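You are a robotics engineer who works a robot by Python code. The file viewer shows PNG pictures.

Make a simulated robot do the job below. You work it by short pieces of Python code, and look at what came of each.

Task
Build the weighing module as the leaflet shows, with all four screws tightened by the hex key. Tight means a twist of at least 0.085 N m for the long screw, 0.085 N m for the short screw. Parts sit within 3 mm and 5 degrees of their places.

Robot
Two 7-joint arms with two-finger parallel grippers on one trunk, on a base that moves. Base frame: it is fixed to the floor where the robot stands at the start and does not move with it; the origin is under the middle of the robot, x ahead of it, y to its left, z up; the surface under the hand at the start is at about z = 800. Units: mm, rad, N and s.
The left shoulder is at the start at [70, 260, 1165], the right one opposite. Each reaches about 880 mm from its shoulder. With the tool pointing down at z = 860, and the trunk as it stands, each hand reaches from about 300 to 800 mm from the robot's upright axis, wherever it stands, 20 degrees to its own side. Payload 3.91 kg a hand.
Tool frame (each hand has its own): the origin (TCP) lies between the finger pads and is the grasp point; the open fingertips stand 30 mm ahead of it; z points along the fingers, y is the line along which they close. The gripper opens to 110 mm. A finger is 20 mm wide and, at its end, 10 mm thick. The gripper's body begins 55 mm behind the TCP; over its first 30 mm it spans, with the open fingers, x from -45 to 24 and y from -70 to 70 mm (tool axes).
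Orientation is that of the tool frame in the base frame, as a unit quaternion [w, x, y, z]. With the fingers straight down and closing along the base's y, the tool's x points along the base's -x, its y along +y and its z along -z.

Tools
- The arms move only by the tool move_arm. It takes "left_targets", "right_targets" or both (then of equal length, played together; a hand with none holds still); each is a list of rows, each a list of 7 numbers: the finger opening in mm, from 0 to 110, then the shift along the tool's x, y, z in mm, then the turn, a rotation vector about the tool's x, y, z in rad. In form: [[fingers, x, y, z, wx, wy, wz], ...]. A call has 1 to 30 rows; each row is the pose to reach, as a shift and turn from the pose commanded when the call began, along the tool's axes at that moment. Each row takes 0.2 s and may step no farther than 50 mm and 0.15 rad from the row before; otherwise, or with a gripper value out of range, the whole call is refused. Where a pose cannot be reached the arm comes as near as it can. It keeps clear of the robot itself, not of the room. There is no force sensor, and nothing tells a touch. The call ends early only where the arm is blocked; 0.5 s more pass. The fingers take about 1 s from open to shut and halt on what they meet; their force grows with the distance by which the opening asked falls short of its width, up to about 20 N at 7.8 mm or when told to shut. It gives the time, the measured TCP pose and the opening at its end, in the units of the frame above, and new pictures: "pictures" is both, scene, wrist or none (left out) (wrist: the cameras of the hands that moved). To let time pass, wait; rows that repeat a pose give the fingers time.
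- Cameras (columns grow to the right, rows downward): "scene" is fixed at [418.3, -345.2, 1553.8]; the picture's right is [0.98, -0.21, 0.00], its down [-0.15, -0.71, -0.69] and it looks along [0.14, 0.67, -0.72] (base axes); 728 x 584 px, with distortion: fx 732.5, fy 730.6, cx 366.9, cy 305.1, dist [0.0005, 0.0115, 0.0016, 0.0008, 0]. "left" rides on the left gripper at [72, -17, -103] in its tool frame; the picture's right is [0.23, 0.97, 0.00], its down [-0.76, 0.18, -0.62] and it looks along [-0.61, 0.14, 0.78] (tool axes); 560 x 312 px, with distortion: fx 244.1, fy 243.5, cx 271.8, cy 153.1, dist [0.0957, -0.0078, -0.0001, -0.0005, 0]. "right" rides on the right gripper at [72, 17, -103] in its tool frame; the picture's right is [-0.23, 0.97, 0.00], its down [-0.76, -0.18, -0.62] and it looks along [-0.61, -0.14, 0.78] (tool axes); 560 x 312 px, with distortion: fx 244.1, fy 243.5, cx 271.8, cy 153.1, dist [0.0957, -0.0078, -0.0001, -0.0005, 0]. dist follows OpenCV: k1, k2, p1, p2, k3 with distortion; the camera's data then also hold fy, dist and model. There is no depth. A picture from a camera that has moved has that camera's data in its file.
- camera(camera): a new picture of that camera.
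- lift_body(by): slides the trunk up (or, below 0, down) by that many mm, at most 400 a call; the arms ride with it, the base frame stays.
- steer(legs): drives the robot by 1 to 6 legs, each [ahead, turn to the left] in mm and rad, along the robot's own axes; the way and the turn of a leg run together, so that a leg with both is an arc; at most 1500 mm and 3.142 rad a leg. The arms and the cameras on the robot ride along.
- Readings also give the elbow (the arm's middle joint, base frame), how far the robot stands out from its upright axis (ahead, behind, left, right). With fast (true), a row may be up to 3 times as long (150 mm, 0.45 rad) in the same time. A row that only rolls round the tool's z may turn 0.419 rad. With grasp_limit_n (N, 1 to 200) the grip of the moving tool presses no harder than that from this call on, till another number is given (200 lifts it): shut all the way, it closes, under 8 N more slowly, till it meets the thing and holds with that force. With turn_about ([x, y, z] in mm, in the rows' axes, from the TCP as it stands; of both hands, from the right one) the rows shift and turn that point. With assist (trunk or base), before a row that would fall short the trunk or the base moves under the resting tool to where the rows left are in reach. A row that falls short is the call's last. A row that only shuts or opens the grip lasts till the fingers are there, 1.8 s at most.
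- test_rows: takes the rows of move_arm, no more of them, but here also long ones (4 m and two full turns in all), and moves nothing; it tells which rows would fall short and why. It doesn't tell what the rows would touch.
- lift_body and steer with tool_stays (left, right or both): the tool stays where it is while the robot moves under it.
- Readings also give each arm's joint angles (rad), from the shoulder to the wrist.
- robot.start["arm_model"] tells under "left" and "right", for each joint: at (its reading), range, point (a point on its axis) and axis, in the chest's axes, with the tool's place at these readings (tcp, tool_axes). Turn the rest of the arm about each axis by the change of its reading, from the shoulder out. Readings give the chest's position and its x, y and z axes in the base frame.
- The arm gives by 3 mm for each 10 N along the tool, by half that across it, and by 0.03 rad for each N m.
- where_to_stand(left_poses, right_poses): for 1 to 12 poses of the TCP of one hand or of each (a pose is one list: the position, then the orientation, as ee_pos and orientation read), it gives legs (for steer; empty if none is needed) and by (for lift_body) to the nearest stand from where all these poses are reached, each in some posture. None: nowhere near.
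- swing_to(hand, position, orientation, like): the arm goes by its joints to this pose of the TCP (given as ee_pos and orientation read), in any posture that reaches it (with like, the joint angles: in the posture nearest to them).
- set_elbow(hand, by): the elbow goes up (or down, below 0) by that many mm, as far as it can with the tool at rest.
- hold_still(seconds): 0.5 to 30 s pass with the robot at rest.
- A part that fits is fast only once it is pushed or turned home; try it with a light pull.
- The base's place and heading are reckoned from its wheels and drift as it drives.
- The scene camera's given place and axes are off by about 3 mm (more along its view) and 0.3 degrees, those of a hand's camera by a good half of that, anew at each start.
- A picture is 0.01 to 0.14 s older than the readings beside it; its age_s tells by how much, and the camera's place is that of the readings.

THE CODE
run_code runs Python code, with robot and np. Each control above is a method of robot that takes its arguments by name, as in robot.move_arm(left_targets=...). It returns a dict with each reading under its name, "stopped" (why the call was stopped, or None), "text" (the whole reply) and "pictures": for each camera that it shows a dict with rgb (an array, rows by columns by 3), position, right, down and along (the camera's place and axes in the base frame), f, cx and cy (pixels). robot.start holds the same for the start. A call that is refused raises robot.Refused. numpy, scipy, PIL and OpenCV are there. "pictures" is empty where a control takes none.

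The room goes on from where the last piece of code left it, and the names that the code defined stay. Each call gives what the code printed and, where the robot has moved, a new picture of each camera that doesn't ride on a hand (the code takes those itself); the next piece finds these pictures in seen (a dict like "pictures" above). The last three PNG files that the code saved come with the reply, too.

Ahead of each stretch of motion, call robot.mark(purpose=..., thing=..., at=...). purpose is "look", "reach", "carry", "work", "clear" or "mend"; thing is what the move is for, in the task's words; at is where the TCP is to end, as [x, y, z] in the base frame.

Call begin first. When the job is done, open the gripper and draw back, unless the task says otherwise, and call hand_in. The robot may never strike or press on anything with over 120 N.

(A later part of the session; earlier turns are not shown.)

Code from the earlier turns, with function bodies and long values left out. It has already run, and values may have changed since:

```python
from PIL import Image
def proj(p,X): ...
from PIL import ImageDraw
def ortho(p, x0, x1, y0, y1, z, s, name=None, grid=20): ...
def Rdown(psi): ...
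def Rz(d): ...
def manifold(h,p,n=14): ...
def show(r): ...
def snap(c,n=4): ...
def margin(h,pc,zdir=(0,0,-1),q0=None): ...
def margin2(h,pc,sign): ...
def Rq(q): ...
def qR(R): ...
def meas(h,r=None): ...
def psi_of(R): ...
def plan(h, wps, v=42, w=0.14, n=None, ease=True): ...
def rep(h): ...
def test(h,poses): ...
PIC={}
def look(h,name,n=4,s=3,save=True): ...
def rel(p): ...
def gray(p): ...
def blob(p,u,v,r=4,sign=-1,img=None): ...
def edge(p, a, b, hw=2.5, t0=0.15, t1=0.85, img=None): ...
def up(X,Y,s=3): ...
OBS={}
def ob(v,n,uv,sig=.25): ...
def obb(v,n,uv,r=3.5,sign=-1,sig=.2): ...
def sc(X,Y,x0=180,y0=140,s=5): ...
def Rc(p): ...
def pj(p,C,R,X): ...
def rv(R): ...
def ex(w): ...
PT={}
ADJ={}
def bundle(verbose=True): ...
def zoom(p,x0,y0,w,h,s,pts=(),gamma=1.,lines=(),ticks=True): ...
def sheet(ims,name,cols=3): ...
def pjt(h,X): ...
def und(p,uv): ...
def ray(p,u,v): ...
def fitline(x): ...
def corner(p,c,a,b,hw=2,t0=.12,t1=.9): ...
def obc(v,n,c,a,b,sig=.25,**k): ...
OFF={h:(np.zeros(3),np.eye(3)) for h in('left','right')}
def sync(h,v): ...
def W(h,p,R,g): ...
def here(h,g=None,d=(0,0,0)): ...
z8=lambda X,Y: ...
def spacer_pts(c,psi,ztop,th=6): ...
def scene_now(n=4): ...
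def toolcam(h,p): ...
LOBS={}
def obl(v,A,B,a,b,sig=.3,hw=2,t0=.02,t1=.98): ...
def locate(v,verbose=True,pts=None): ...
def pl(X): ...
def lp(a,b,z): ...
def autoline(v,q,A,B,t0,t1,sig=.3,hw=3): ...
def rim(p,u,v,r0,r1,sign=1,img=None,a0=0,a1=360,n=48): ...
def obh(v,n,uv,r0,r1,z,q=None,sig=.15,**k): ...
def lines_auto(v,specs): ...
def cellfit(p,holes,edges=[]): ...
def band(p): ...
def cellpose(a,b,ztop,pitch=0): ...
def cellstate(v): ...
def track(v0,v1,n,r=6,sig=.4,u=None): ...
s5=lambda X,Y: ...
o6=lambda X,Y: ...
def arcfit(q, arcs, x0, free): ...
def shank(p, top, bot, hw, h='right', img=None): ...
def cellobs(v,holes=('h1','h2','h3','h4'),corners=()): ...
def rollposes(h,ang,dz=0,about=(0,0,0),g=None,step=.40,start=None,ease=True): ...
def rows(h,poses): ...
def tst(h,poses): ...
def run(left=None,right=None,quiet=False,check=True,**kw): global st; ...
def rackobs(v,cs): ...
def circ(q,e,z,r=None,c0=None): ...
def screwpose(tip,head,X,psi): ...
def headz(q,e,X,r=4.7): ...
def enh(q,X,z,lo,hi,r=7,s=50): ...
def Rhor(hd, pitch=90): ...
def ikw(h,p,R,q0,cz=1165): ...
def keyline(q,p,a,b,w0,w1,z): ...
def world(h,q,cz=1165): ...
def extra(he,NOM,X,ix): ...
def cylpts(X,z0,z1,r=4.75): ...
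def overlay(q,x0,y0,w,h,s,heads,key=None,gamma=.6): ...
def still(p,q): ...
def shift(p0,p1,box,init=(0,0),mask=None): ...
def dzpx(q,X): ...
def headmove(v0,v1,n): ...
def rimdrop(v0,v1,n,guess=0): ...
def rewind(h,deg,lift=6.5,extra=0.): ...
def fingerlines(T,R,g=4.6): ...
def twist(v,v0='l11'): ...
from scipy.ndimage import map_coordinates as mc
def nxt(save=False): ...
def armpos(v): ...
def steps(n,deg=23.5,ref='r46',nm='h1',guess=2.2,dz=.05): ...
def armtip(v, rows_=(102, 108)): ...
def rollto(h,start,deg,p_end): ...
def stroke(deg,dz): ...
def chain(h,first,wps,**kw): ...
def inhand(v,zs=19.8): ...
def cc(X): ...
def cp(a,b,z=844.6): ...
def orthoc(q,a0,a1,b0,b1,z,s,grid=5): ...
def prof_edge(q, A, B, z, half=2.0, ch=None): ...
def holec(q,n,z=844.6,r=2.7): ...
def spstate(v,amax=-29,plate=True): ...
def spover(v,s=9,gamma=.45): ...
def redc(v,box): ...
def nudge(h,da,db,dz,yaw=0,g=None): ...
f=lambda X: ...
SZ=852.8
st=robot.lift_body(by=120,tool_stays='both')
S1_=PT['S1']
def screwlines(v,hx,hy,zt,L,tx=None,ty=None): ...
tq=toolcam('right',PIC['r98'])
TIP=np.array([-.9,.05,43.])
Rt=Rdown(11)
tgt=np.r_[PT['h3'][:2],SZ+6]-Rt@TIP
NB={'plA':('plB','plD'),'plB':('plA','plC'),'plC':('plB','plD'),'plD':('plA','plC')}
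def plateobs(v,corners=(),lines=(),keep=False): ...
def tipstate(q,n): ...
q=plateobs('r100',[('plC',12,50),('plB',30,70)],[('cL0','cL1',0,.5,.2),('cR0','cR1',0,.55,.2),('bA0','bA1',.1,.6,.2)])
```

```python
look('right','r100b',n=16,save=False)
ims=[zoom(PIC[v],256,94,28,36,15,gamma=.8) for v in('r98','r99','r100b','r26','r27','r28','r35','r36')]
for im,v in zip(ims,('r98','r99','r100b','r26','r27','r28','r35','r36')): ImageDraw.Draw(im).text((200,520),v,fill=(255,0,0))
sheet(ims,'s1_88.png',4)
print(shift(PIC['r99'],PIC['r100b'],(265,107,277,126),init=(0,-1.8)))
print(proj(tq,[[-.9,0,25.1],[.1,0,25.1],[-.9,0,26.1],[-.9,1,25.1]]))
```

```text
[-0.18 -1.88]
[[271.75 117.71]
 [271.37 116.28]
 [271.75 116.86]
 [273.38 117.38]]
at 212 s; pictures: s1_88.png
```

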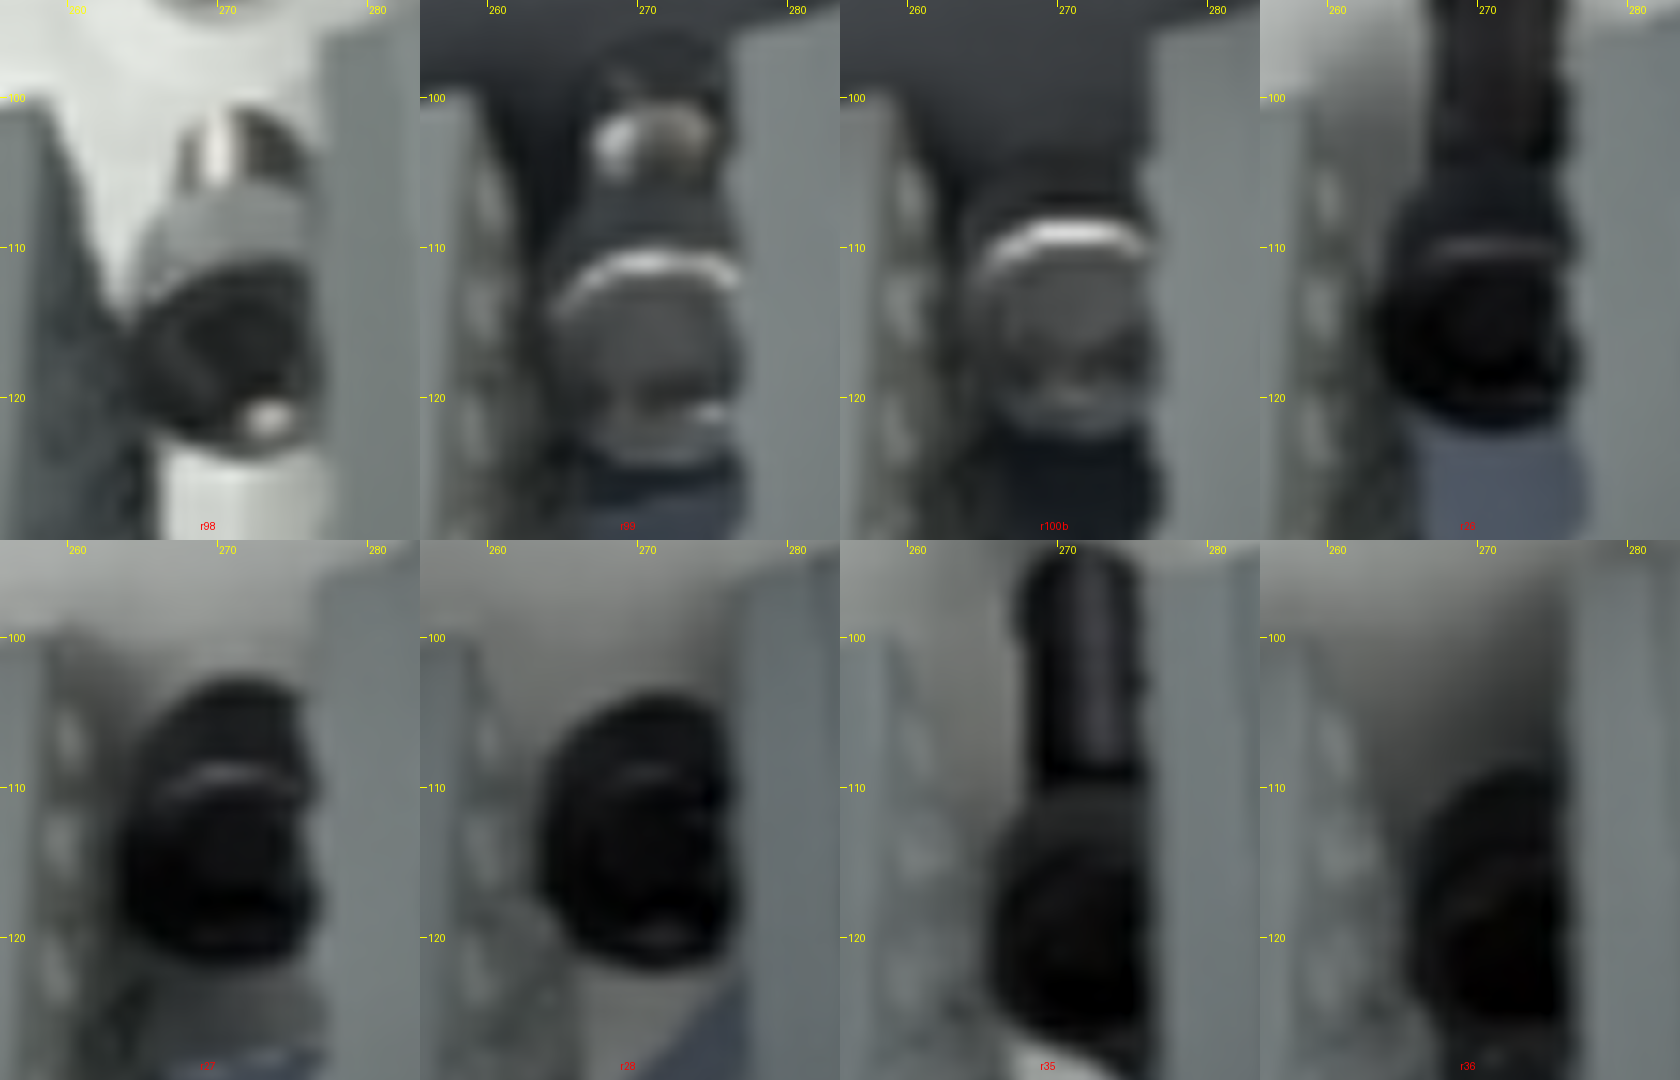

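```python
robot.mark(purpose='work',thing='short screw',at=[428.6,517.2,886.])
s0=nudge('right',0,-.4,-1.3)
run(right=[s0]+rollposes('right',np.radians(281),dz=.8,about=(.3,0,0),start=s0))
look('right','r101',n=6)
print(shift(PIC['r100b'],PIC['r101'],(265,105,277,124)))
sheet([zoom(PIC[v],256,94,28,36,15,gamma=.8) for v in('r100b','r101')],'s1_89.png',2)
```

```text
right p [429.  517.3 887.8] psi 89.8 z [   -3.     0. -1000.] g 8.9 | err [2.92 1.08 0.7 ] mrad [ 0.   2.8 -4.2] | q [ 1.47  0.25 -1.93  1.88 -1.23 -0.2   2.21]
[ 1.26 -0.15]
at 216 s; pictures: scene, r101.png, s1_89.png
```

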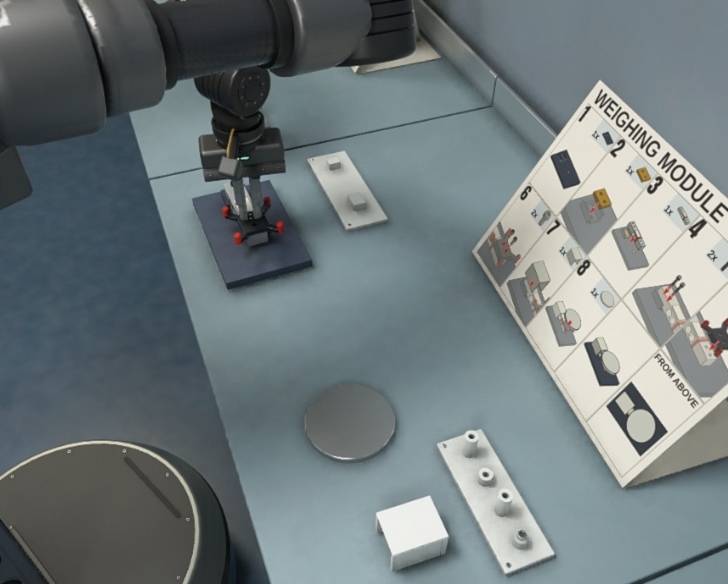

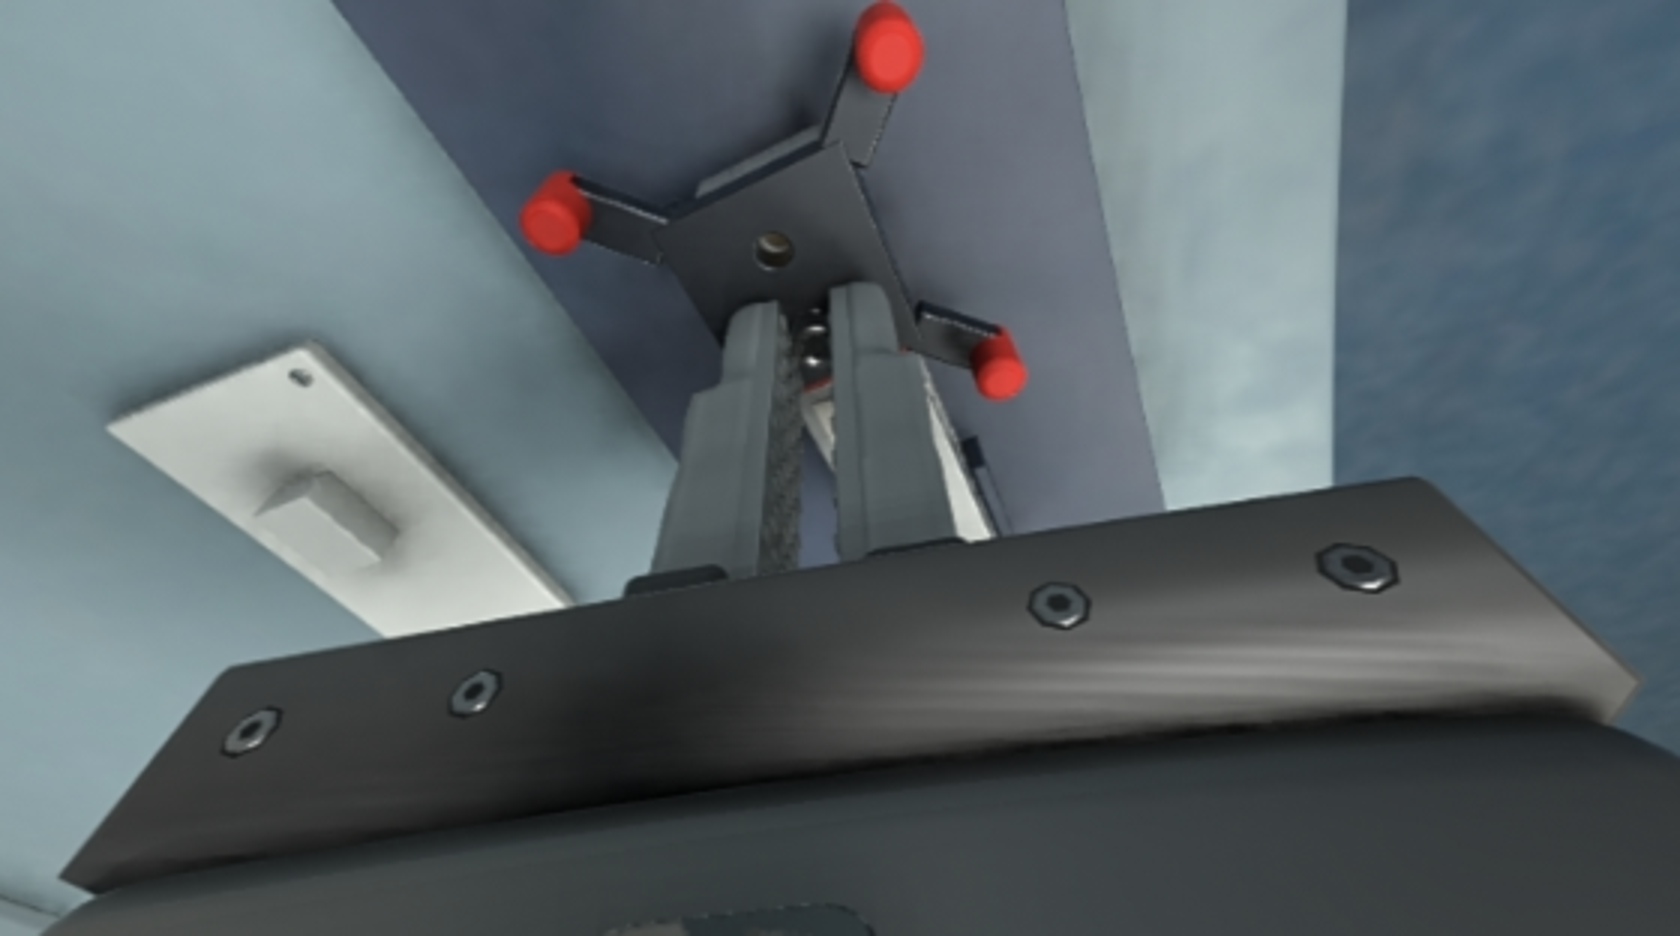

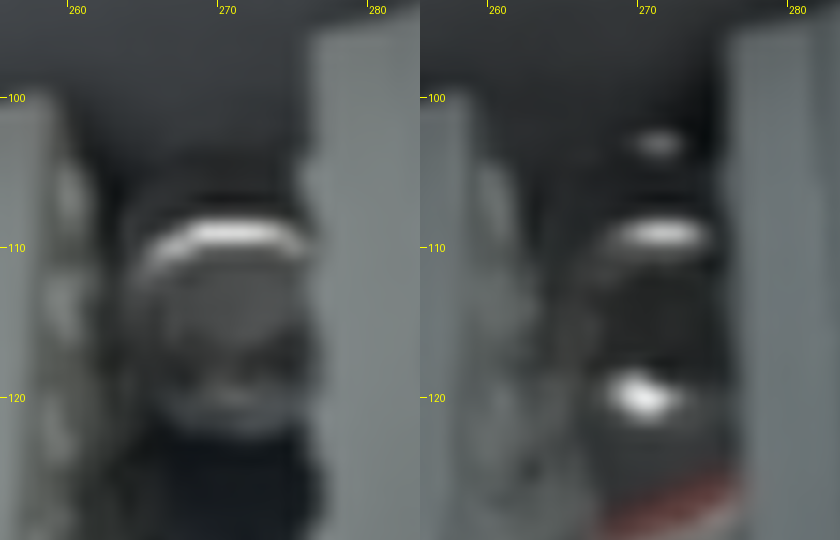

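```python
robot.mark(purpose='clear',thing='short screw',at=[429,517,912.])
run(right=[here('right',22)],quiet=True)
run(right=plan('right',[here('right',26,(0,0,12)),here('right',30,(2,-4,27))],n=3))
look('right','r102',n=12,save=False)
v='r102';LOBS[v]=[];OBS[v]={};q=locate(v,False)
uv=blob(PIC[v],*proj(q,PT['q4'])[0],8,sign=1)
zoom(q,215,45,110,100,10,gamma=.6,lines=[proj(q,cylpts(PT['q4'],SZ,0,3.6)[0])]+[proj(q,c) for c in cylpts(PT['h3'],856,862)]).save('s1_90.png')
```

```text
right p [431.4 513.4 913.4] psi 89.8 z [   -3.     0. -1000.] g 30.0 | err [ 3.32  1.18 -0.7 ] mrad [ 0.   2.8 -4.2] | q [ 1.55  0.25 -1.96  1.94 -1.21 -0.15  2.26]
at 218 s; pictures: scene, s1_90.png
```

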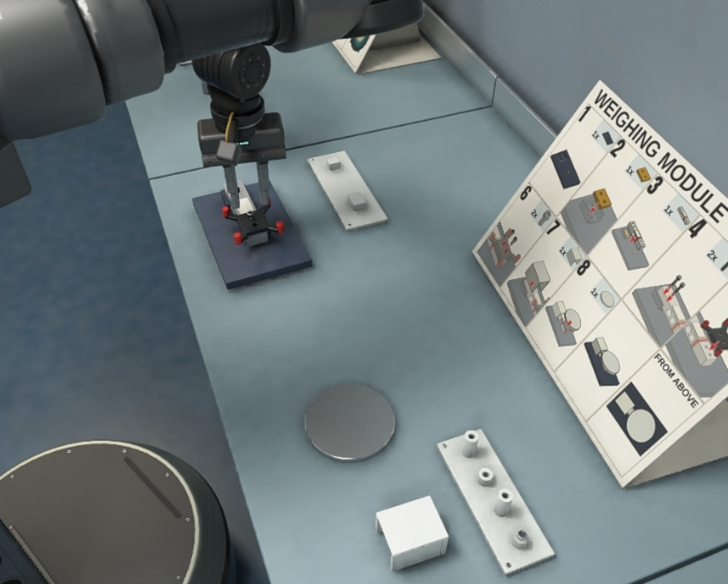

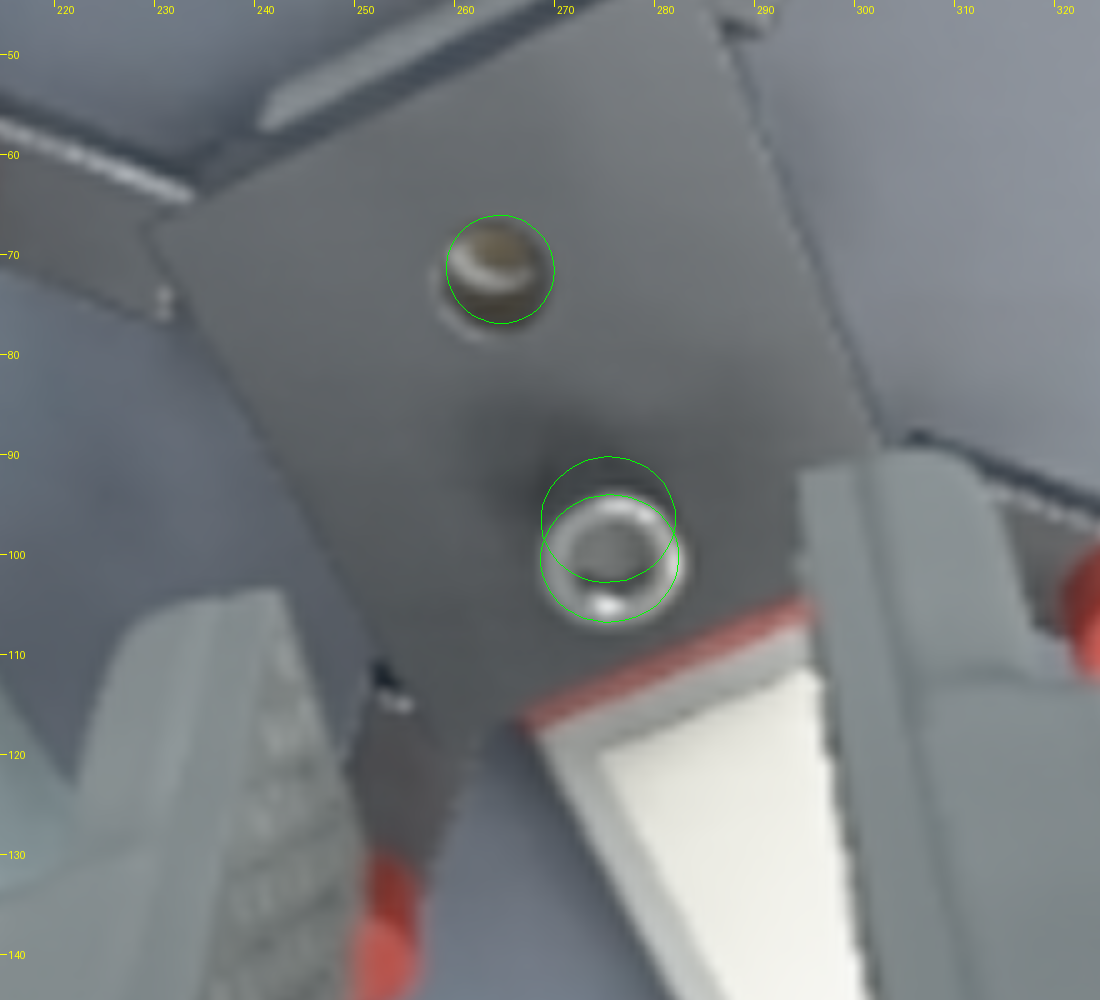

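```python
Image.fromarray(PIC['r102']['rgb']).resize((560*3,312*3),Image.BICUBIC).save('r102.png')
v='r102';LOBS[v]=[];OBS[v]={};q=locate(v,False)
print(proj(q,[PT['plD'],PT['plC'],PT['plA'],PT['plB']]))
for A,B,t0,t1,sg in [('cL0','cL1',.05,.5,.3),('cR0','cR1',.05,.55,.2),('bA0','bA1',.2,.9,.2),('plD','plA',.2,.8,.4),('plC','plB',.15,.6,.4)]:
    print(A,B,np.round(proj(q,[PT[A]+(PT[B]-PT[A])*t for t in(t0,t1)])).tolist())
```

```text
[[ 325.13 -127.89]
 [ 135.19   -0.78]
 [ 380.96  156.61]
 [ 267.9   191.72]]
cL0 cL1 [[324.0, 155.0], [306.0, 111.0]]
cR0 cR1 [[293.0, 165.0], [269.0, 120.0]]
bA0 bA1 [[296.0, 105.0], [271.0, 115.0]]
plD plA [[343.0, -29.0], [374.0, 125.0]]
plC plB [[168.0, 47.0], [232.0, 140.0]]
at 218 s; pictures: r102.png
```

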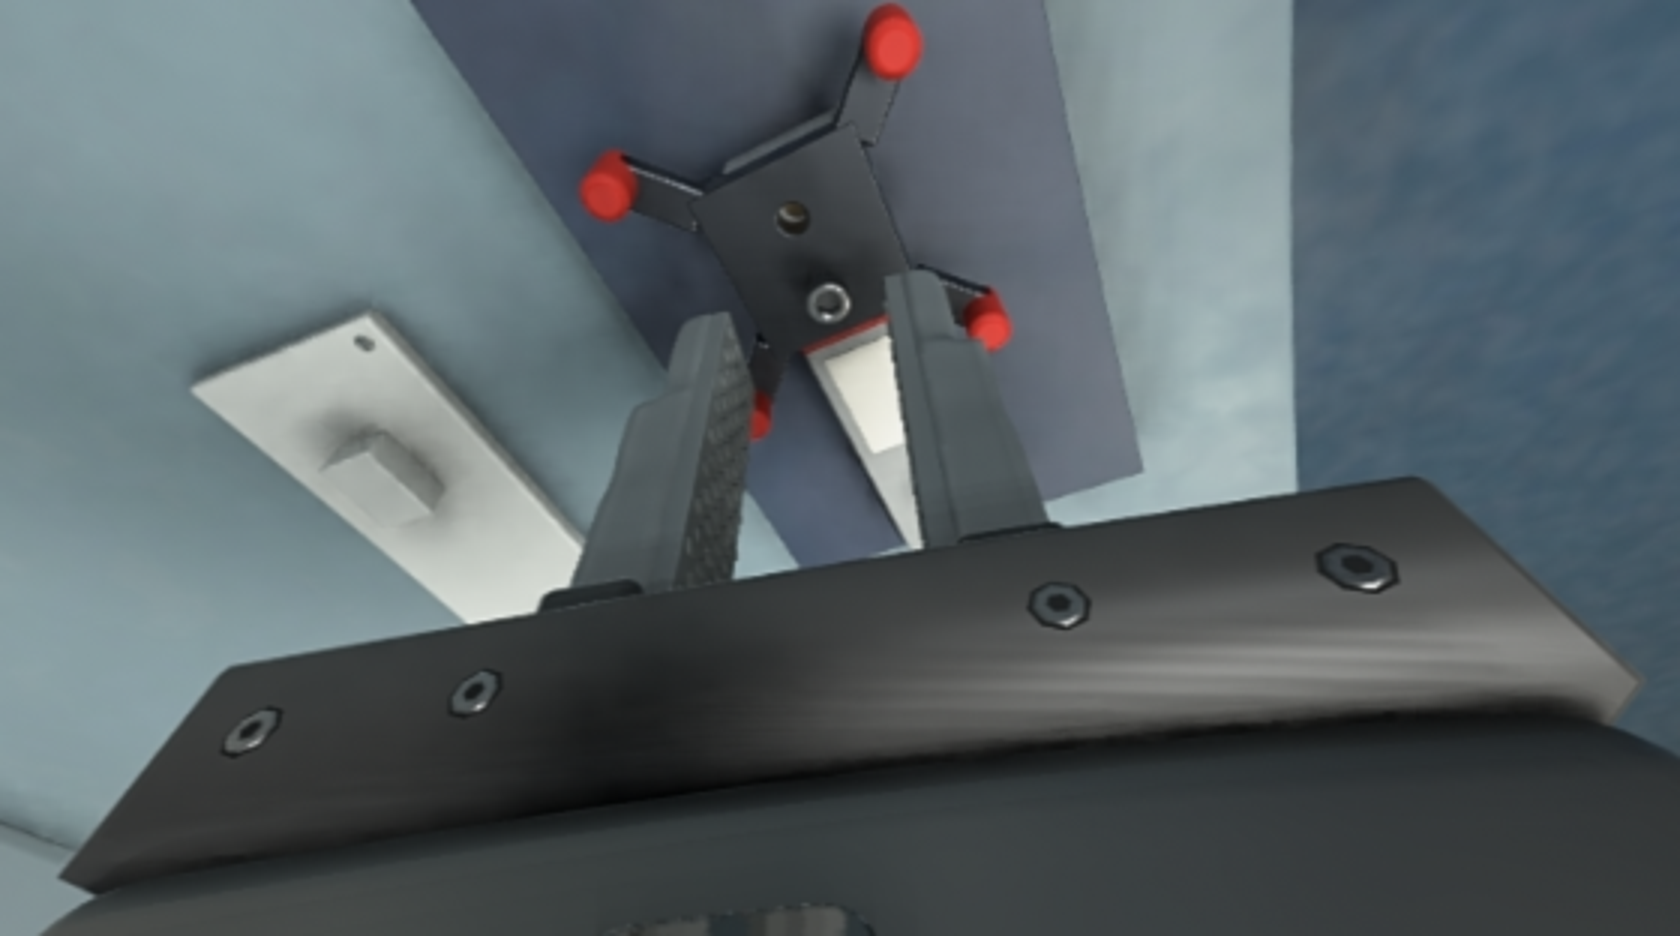

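```python
q=plateobs('r102',[('plA',30,90)],[('cR0','cR1',.05,.55,.2),('bA0','bA1',.35,.9,.2),('plD','plA',.3,.6,.4),('plC','plB',.03,.35,.4)])
t=np.linspace(0,2*np.pi,40)
ls=[proj(q,np.c_[PT['h4'][0]+r*np.cos(t),PT['h4'][1]+r*np.sin(t),np.full(40,z)]) for r,z in((3.6,SZ),(2.65,844.6))]
e=rim(PIC['r102'],275.8,100.5,5.5,8.5,sign=-1)
print('head z',headz(q,e,PT['h3'],4.8),cc(circ(q,e,862.)[0]),circ(q,e,862.)[1:])
def hexang(q,X,z,r=2.7):
    a=np.radians(np.arange(0,360,5));g=gray(q);out=[]
    for rr in(r-.2,r,r+.2):
        u=proj(q,np.c_[X[0]+rr*np.cos(a),X[1]+rr*np.sin(a),np.full(len(a),z)]);p_=mc(g,[u[:,1],u[:,0]],order=3);c=(p_*np.exp(-6j*a)).mean()
        out.append((round(float(np.degrees(-np.angle(-c))/6%60),1),round(float(abs(c)),1)))
    return out
c3=circ(q,e,862.)[0];print('vertex (dark) heading',hexang(q,c3,862.))
sheet([zoom(q,254,61,20,22,28,gamma=.7),zoom(q,254,61,20,22,28,gamma=.7,lines=ls),enh(q,c3,862.,40,190,r=6,s=50)],'s1_91.png',3)
```

```text
r102 plA [0.29 0.28]
r102 TCP [431.09 512.85 913.86] psi 89.63 zax [  -4.6     0.04 -999.99] vs reading [-0.31 -0.55  0.46] res {'plA': (-0.11, 0.2), 'L0': (0.03, 0.01), 'L1': (-0.11, -0.01), 'L2': (0.34, 0.15), 'L3': (-0.18, -0.04)}
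head z 861.0074869197279 [ -8.6    0.13 862.  ] (4.80434316014644, 0.05767157198371198)
vertex (dark) heading [(30.1, 2.4), (33.7, 2.7), (37.1, 3.1)]
at 218 s; pictures: s1_91.png
```

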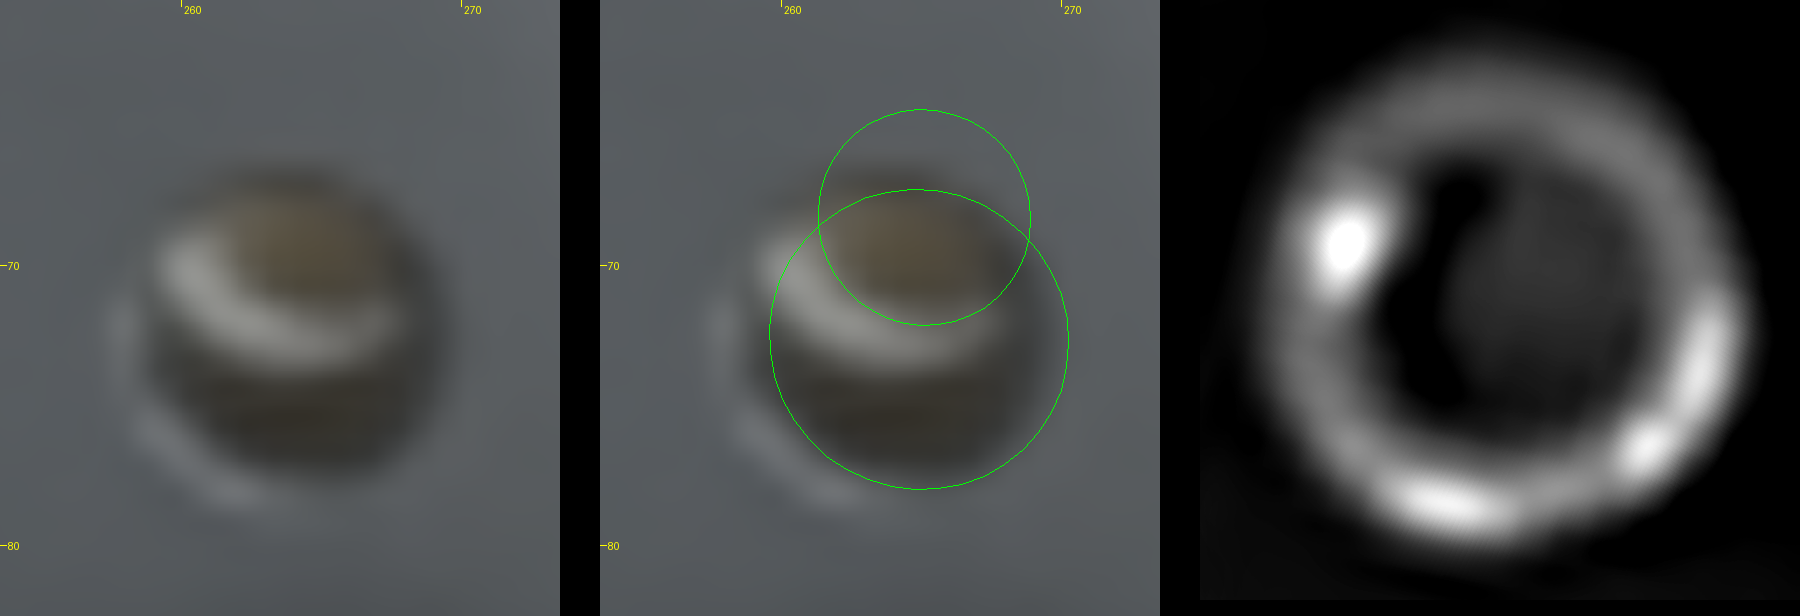

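```python
OFF['right']=(np.array([.8,.8,0.]),np.eye(3))
robot.mark(purpose='reach',thing='short screw',at=[658.6,-26,876.])
run(right=plan('right',[W('right',[450,470,928],91,28),W('right',[570,220,930],96,24),W('right',[650,-2,905],100,21),W('right',[658.6,-26,876],101,20)],v=44))
look('right','r103',n=8)
```

```text
right p [658.7 -25.2 874.4] psi 101.0 z [   -3.    -3. -1000.] g 20.6 | err [ 0.9  1.6 -1.6] mrad [-3.1  2.5  0.6] | q [ 1.53  1.5  -2.11  1.46 -0.99  0.06  0.38]
at 222 s; pictures: scene, r103.png
```

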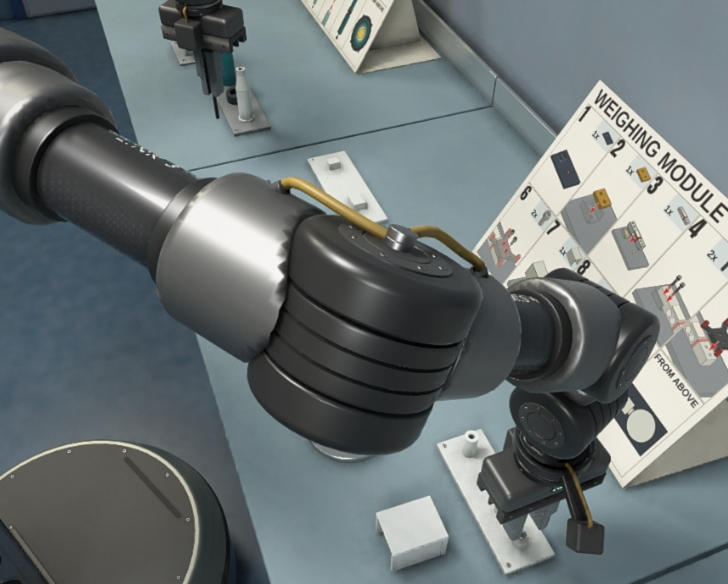

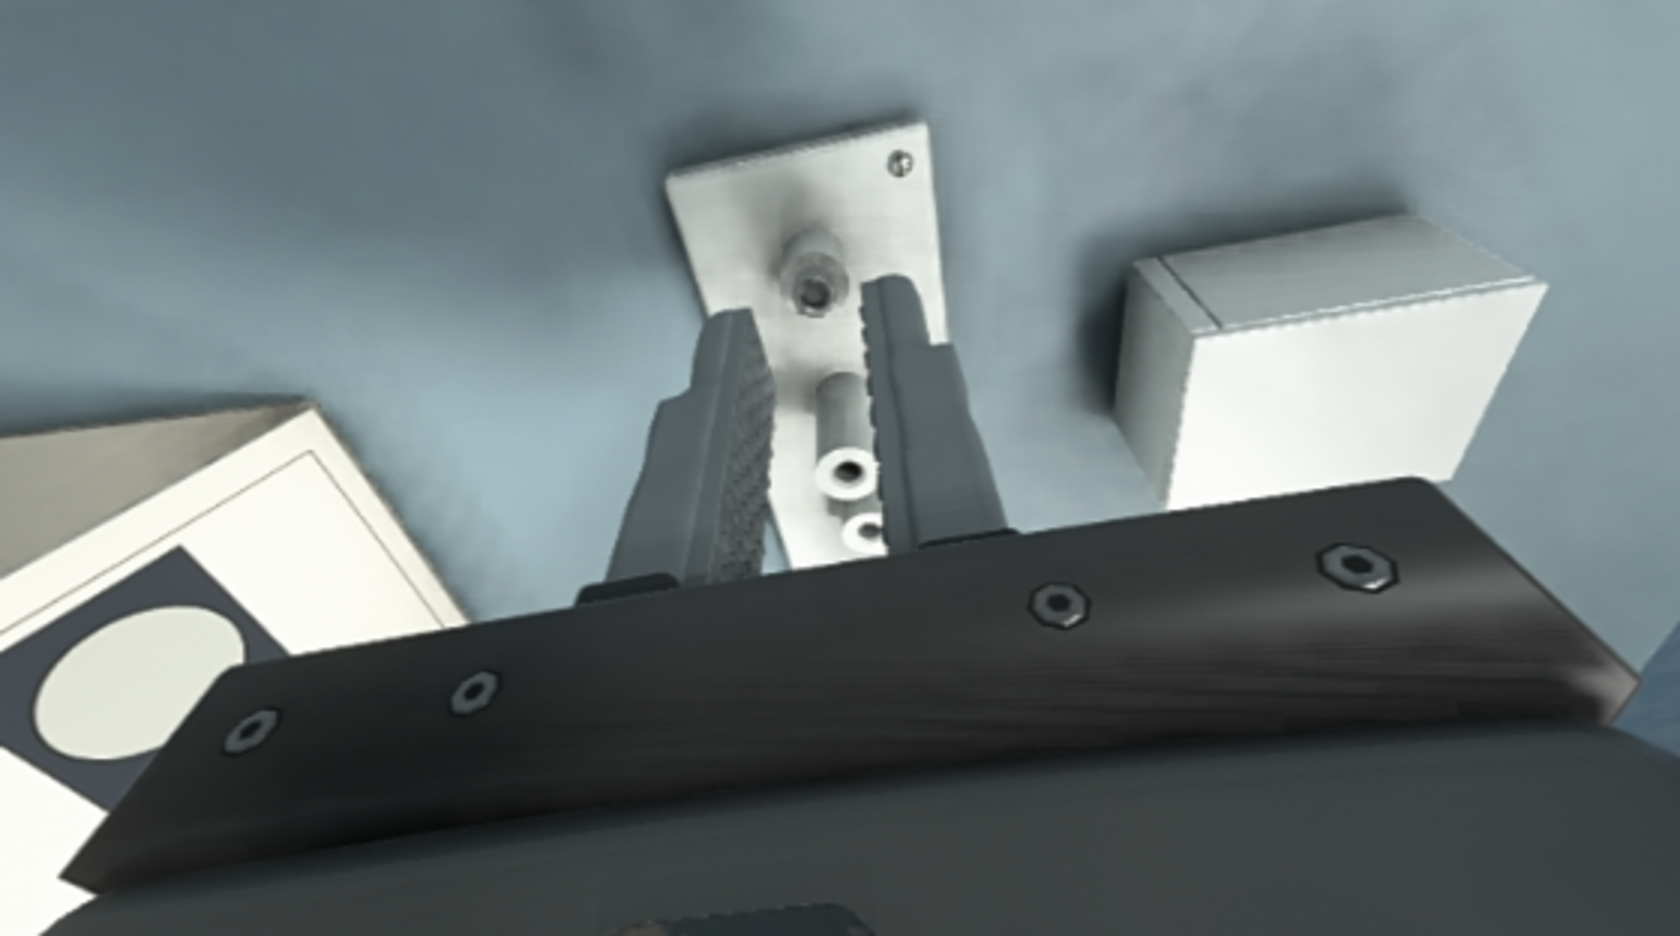

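```python
v='r103';LOBS[v]=[];OBS[v]={};q=locate(v,False)
uv=blob(PIC[v],*proj(q,PT['L2s'])[0],7);obh(v,'L2s',uv,3,7,840.4,q,sig=.4)
autoline(v,q,'rD','rA',.03,.3,.3);autoline(v,q,'rC','rB',.03,.25,.3);autoline(v,q,'rC','rD',.1,.9,.5,2)
q=locate(v);S2_=PT['S2']
sheet([zoom(q,255,70,35,40,18),zoom(q,255,70,35,40,18,lines=[proj(q,c) for c in cylpts(S2_,820.6,826.6)]+[proj(q,cylpts(S2_,820.6,0,8)[0])]),ortho(q,S2_[0]-8,S2_[0]+8,S2_[1]-8,S2_[1]+8,826.6,40,None,2)],'s2_92.png',3)
print(hexang(q,S2_,826.6),hexang(ADJ['r95'],S1_,826.6))
```

```text
r103 L2s [282.36 156.81] dia 6.42 fit 0.08
r103 TCP [658.95 -24.99 873.69] psi 101.11 zax [  -3.69   -1.78 -999.99] vs reading [ 0.25  0.21 -0.71] res {'L2s': (0.43, 0.5), 'L0': (-0.16, 0.02), 'L1': (0.06, -0.1), 'L2': (-0.06, 0.68)}
[(7.4, 0.8), (11.1, 0.7), (15.7, 0.5)] [(14.8, 2.7), (15.0, 3.2), (15.5, 3.5)]
at 222 s; pictures: s2_92.png
```

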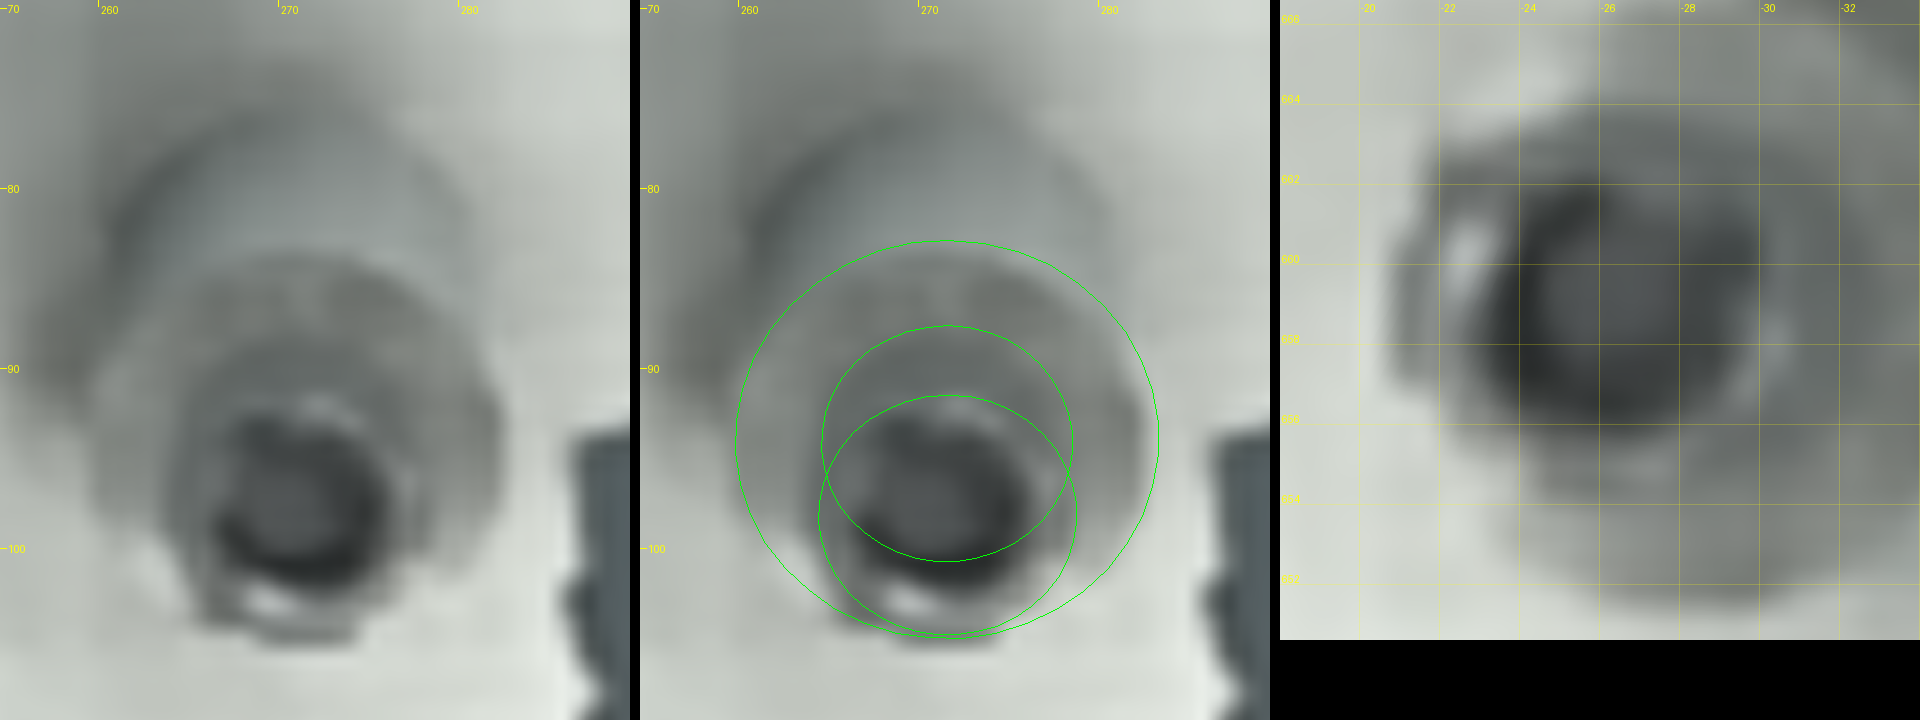

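```python
robot.mark(purpose='reach',thing='short screw',at=[659.0,-25.7,852.])
run(right=plan('right',[here('right',15,(-.2,-1.1,-21.8))],n=3))
look('right','r104',save=False)
v='r104';LOBS[v]=[];OBS[v]={};q=locate(v,False)
autoline(v,q,'rD','rA',.03,.22,.3);autoline(v,q,'rC','rB',.03,.17,.3);autoline(v,q,'rC','rD',.1,.9,.5,2)
q=locate(v)
sheet([zoom(PIC[v],245,85,55,50,16),zoom(PIC['r96'],245,85,55,50,16)],'s2_93.png',2)
```

```text
right p [658.6 -27.3 853.4] psi 100.6 z [   -7.    -5. -1000.] g 15.2 | err [ 1.   0.6 -0.8] mrad [-4.9  6.6 -7.8] | q [ 1.46  1.46 -2.14  1.42 -0.91  0.08  0.4 ]
r104 TCP [659.46 -26.6  852.86] psi 100.59 zax [  -6.67   -3.44 -999.97] vs reading [ 0.86  0.7  -0.54] res {'L0': (-0.15, -0.12), 'L1': (0.16, 0.08), 'L2': (-0.45, 0.13)}
at 223 s; pictures: scene, s2_93.png
```

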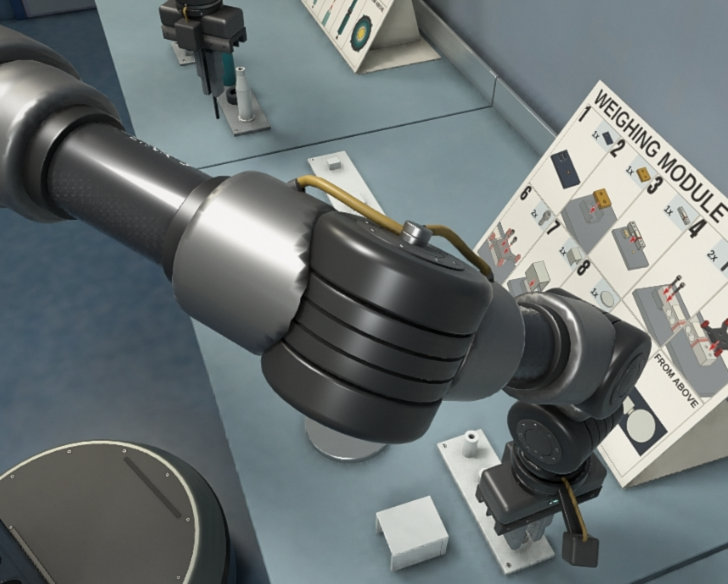

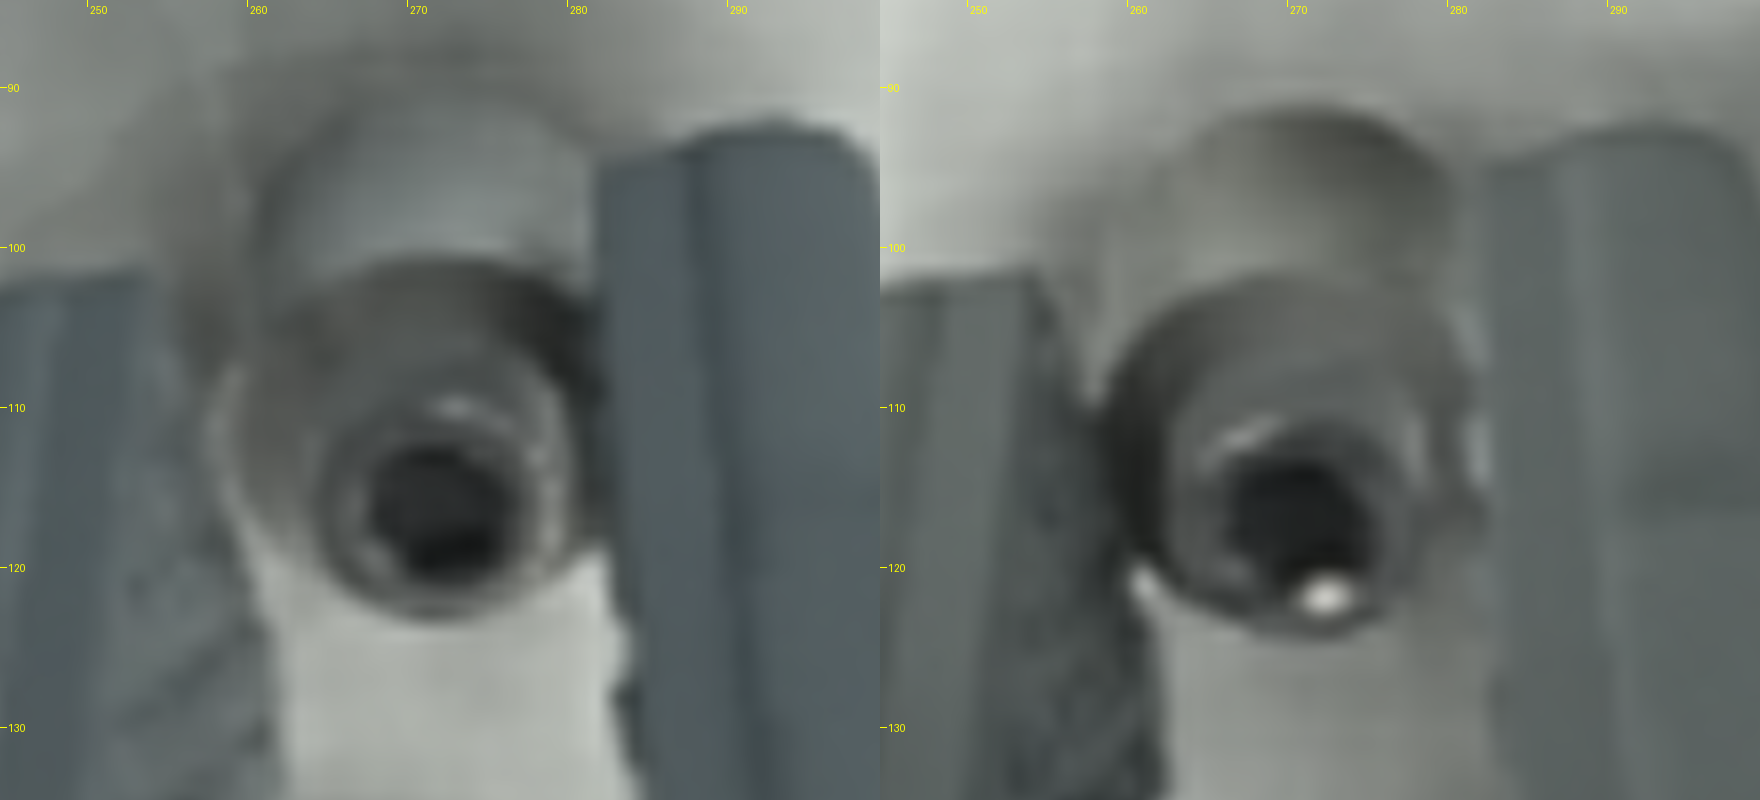

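```python
e=here('right',None,(-.2,.3,-1.1))
run(right=[e,(e[0],e[1],0)])
look('right','r105',save=False)
if 8<st['right_gripper_width']<10:
    robot.mark(purpose='carry',thing='short screw',at=[432,499.5,888.])
    run(right=plan('right',[here('right',0,(0,0,12)),here('right',0,(0,0,38))],n=3))
    look('right','r106',n=8,save=False)
    sheet([zoom(PIC['r105'],255,92,30,38,20,gamma=.8),zoom(PIC['r106'],255,92,30,38,20,gamma=.8),zoom(PIC['r106'],255,92,30,38,20,gamma=.8,lines=screwlines('r106',-.5,.05,25.2,10.3))],'s2_94.png',3)
```

```text
right p [658.8 -27.2 851.4] psi 100.6 z [   -7.    -5. -1000.] g 9.2 | err [ 1.4  0.4 -1.7] mrad [-4.9  6.6 -7.8] | q [ 1.46  1.46 -2.14  1.42 -0.9   0.08  0.4 ]
right p [659.9 -27.9 890.3] psi 100.6 z [   -7.    -5. -1000.] g 9.1 | err [ 2.5 -0.3 -0.8] mrad [-4.9  6.6 -7.8] | q [ 1.55  1.52 -2.06  1.47 -1.07  0.05  0.37]
at 225 s; pictures: scene, s2_94.png
```

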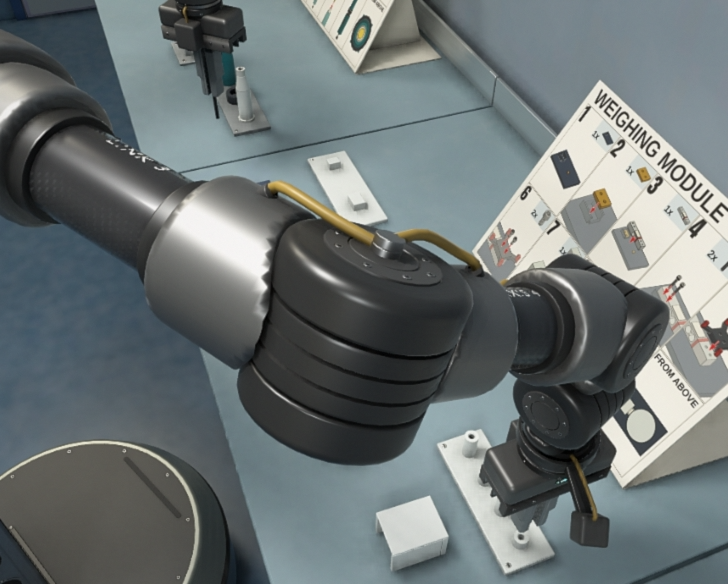

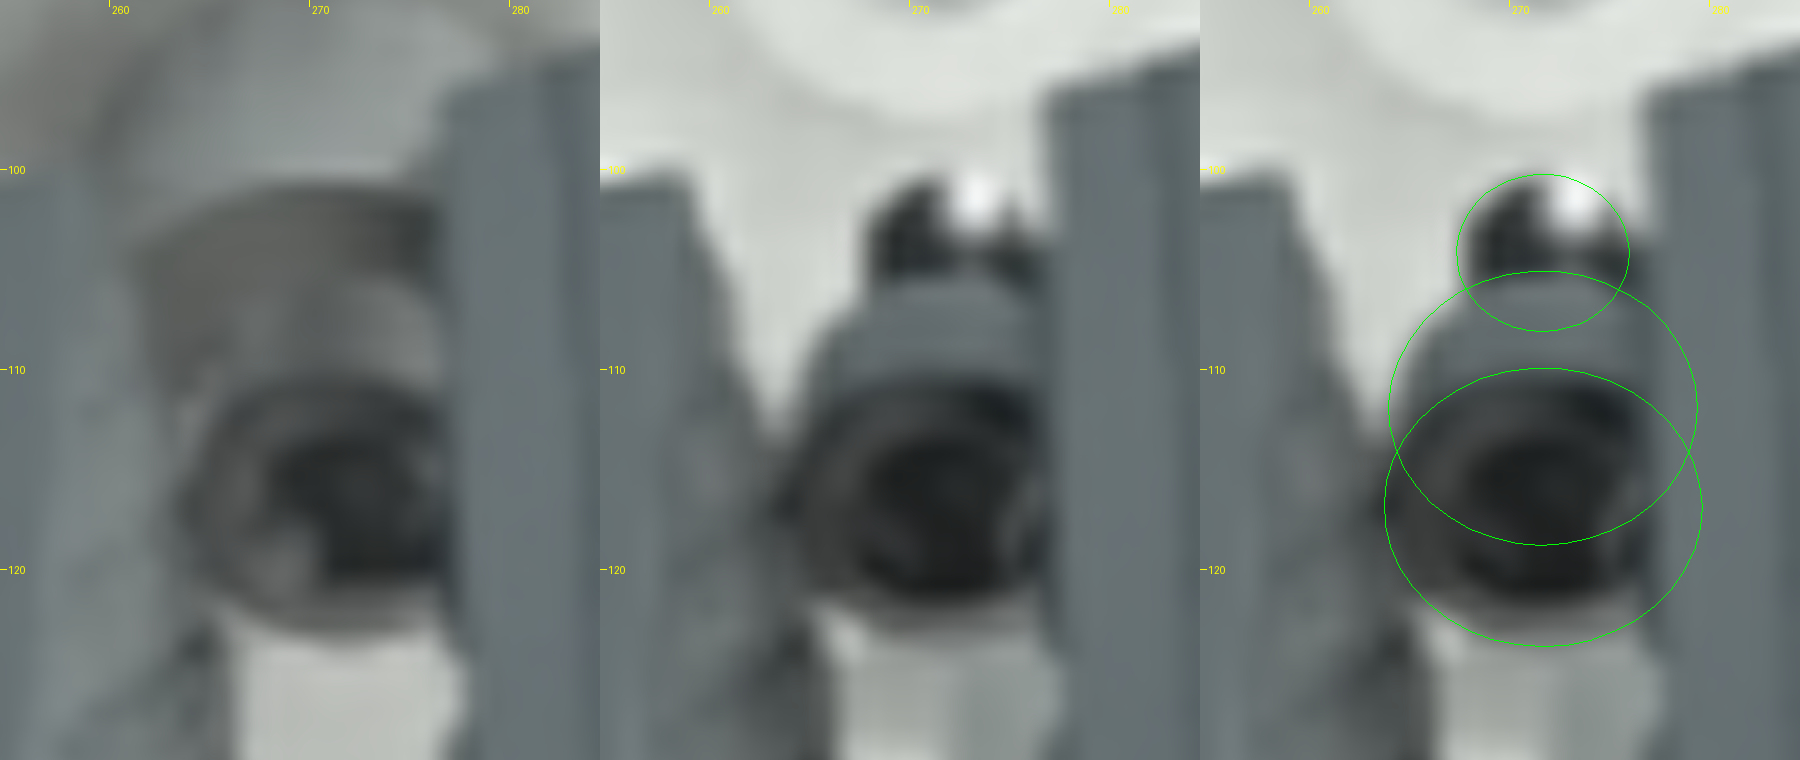

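```python
TIP=np.array([-.55,.15,43.1])
Rt=Rdown(119);tgt=np.r_[PT['h4'][:2],SZ+5]-Rt@TIP
OFF['right']=(np.array([2.0,1.2,-.8]),np.eye(3))
run(right=plan('right',[W('right',[640,30,918],103,0),W('right',[540,290,930],111,0),W('right',[442,480,926],118,0),W('right',tgt,119,0)],v=44))
look('right','r107',n=6)
```

```text
right p [432.3 499.8 903.5] psi 119.1 z [   -1.     3. -1000.] g 9.1 | err [1.79 1.86 1.8 ] mrad [2.7 0.7 1.3] | q [ 1.54  0.28 -1.98  1.96 -1.19 -0.18  1.75]
at 228 s; pictures: scene, r107.png
```

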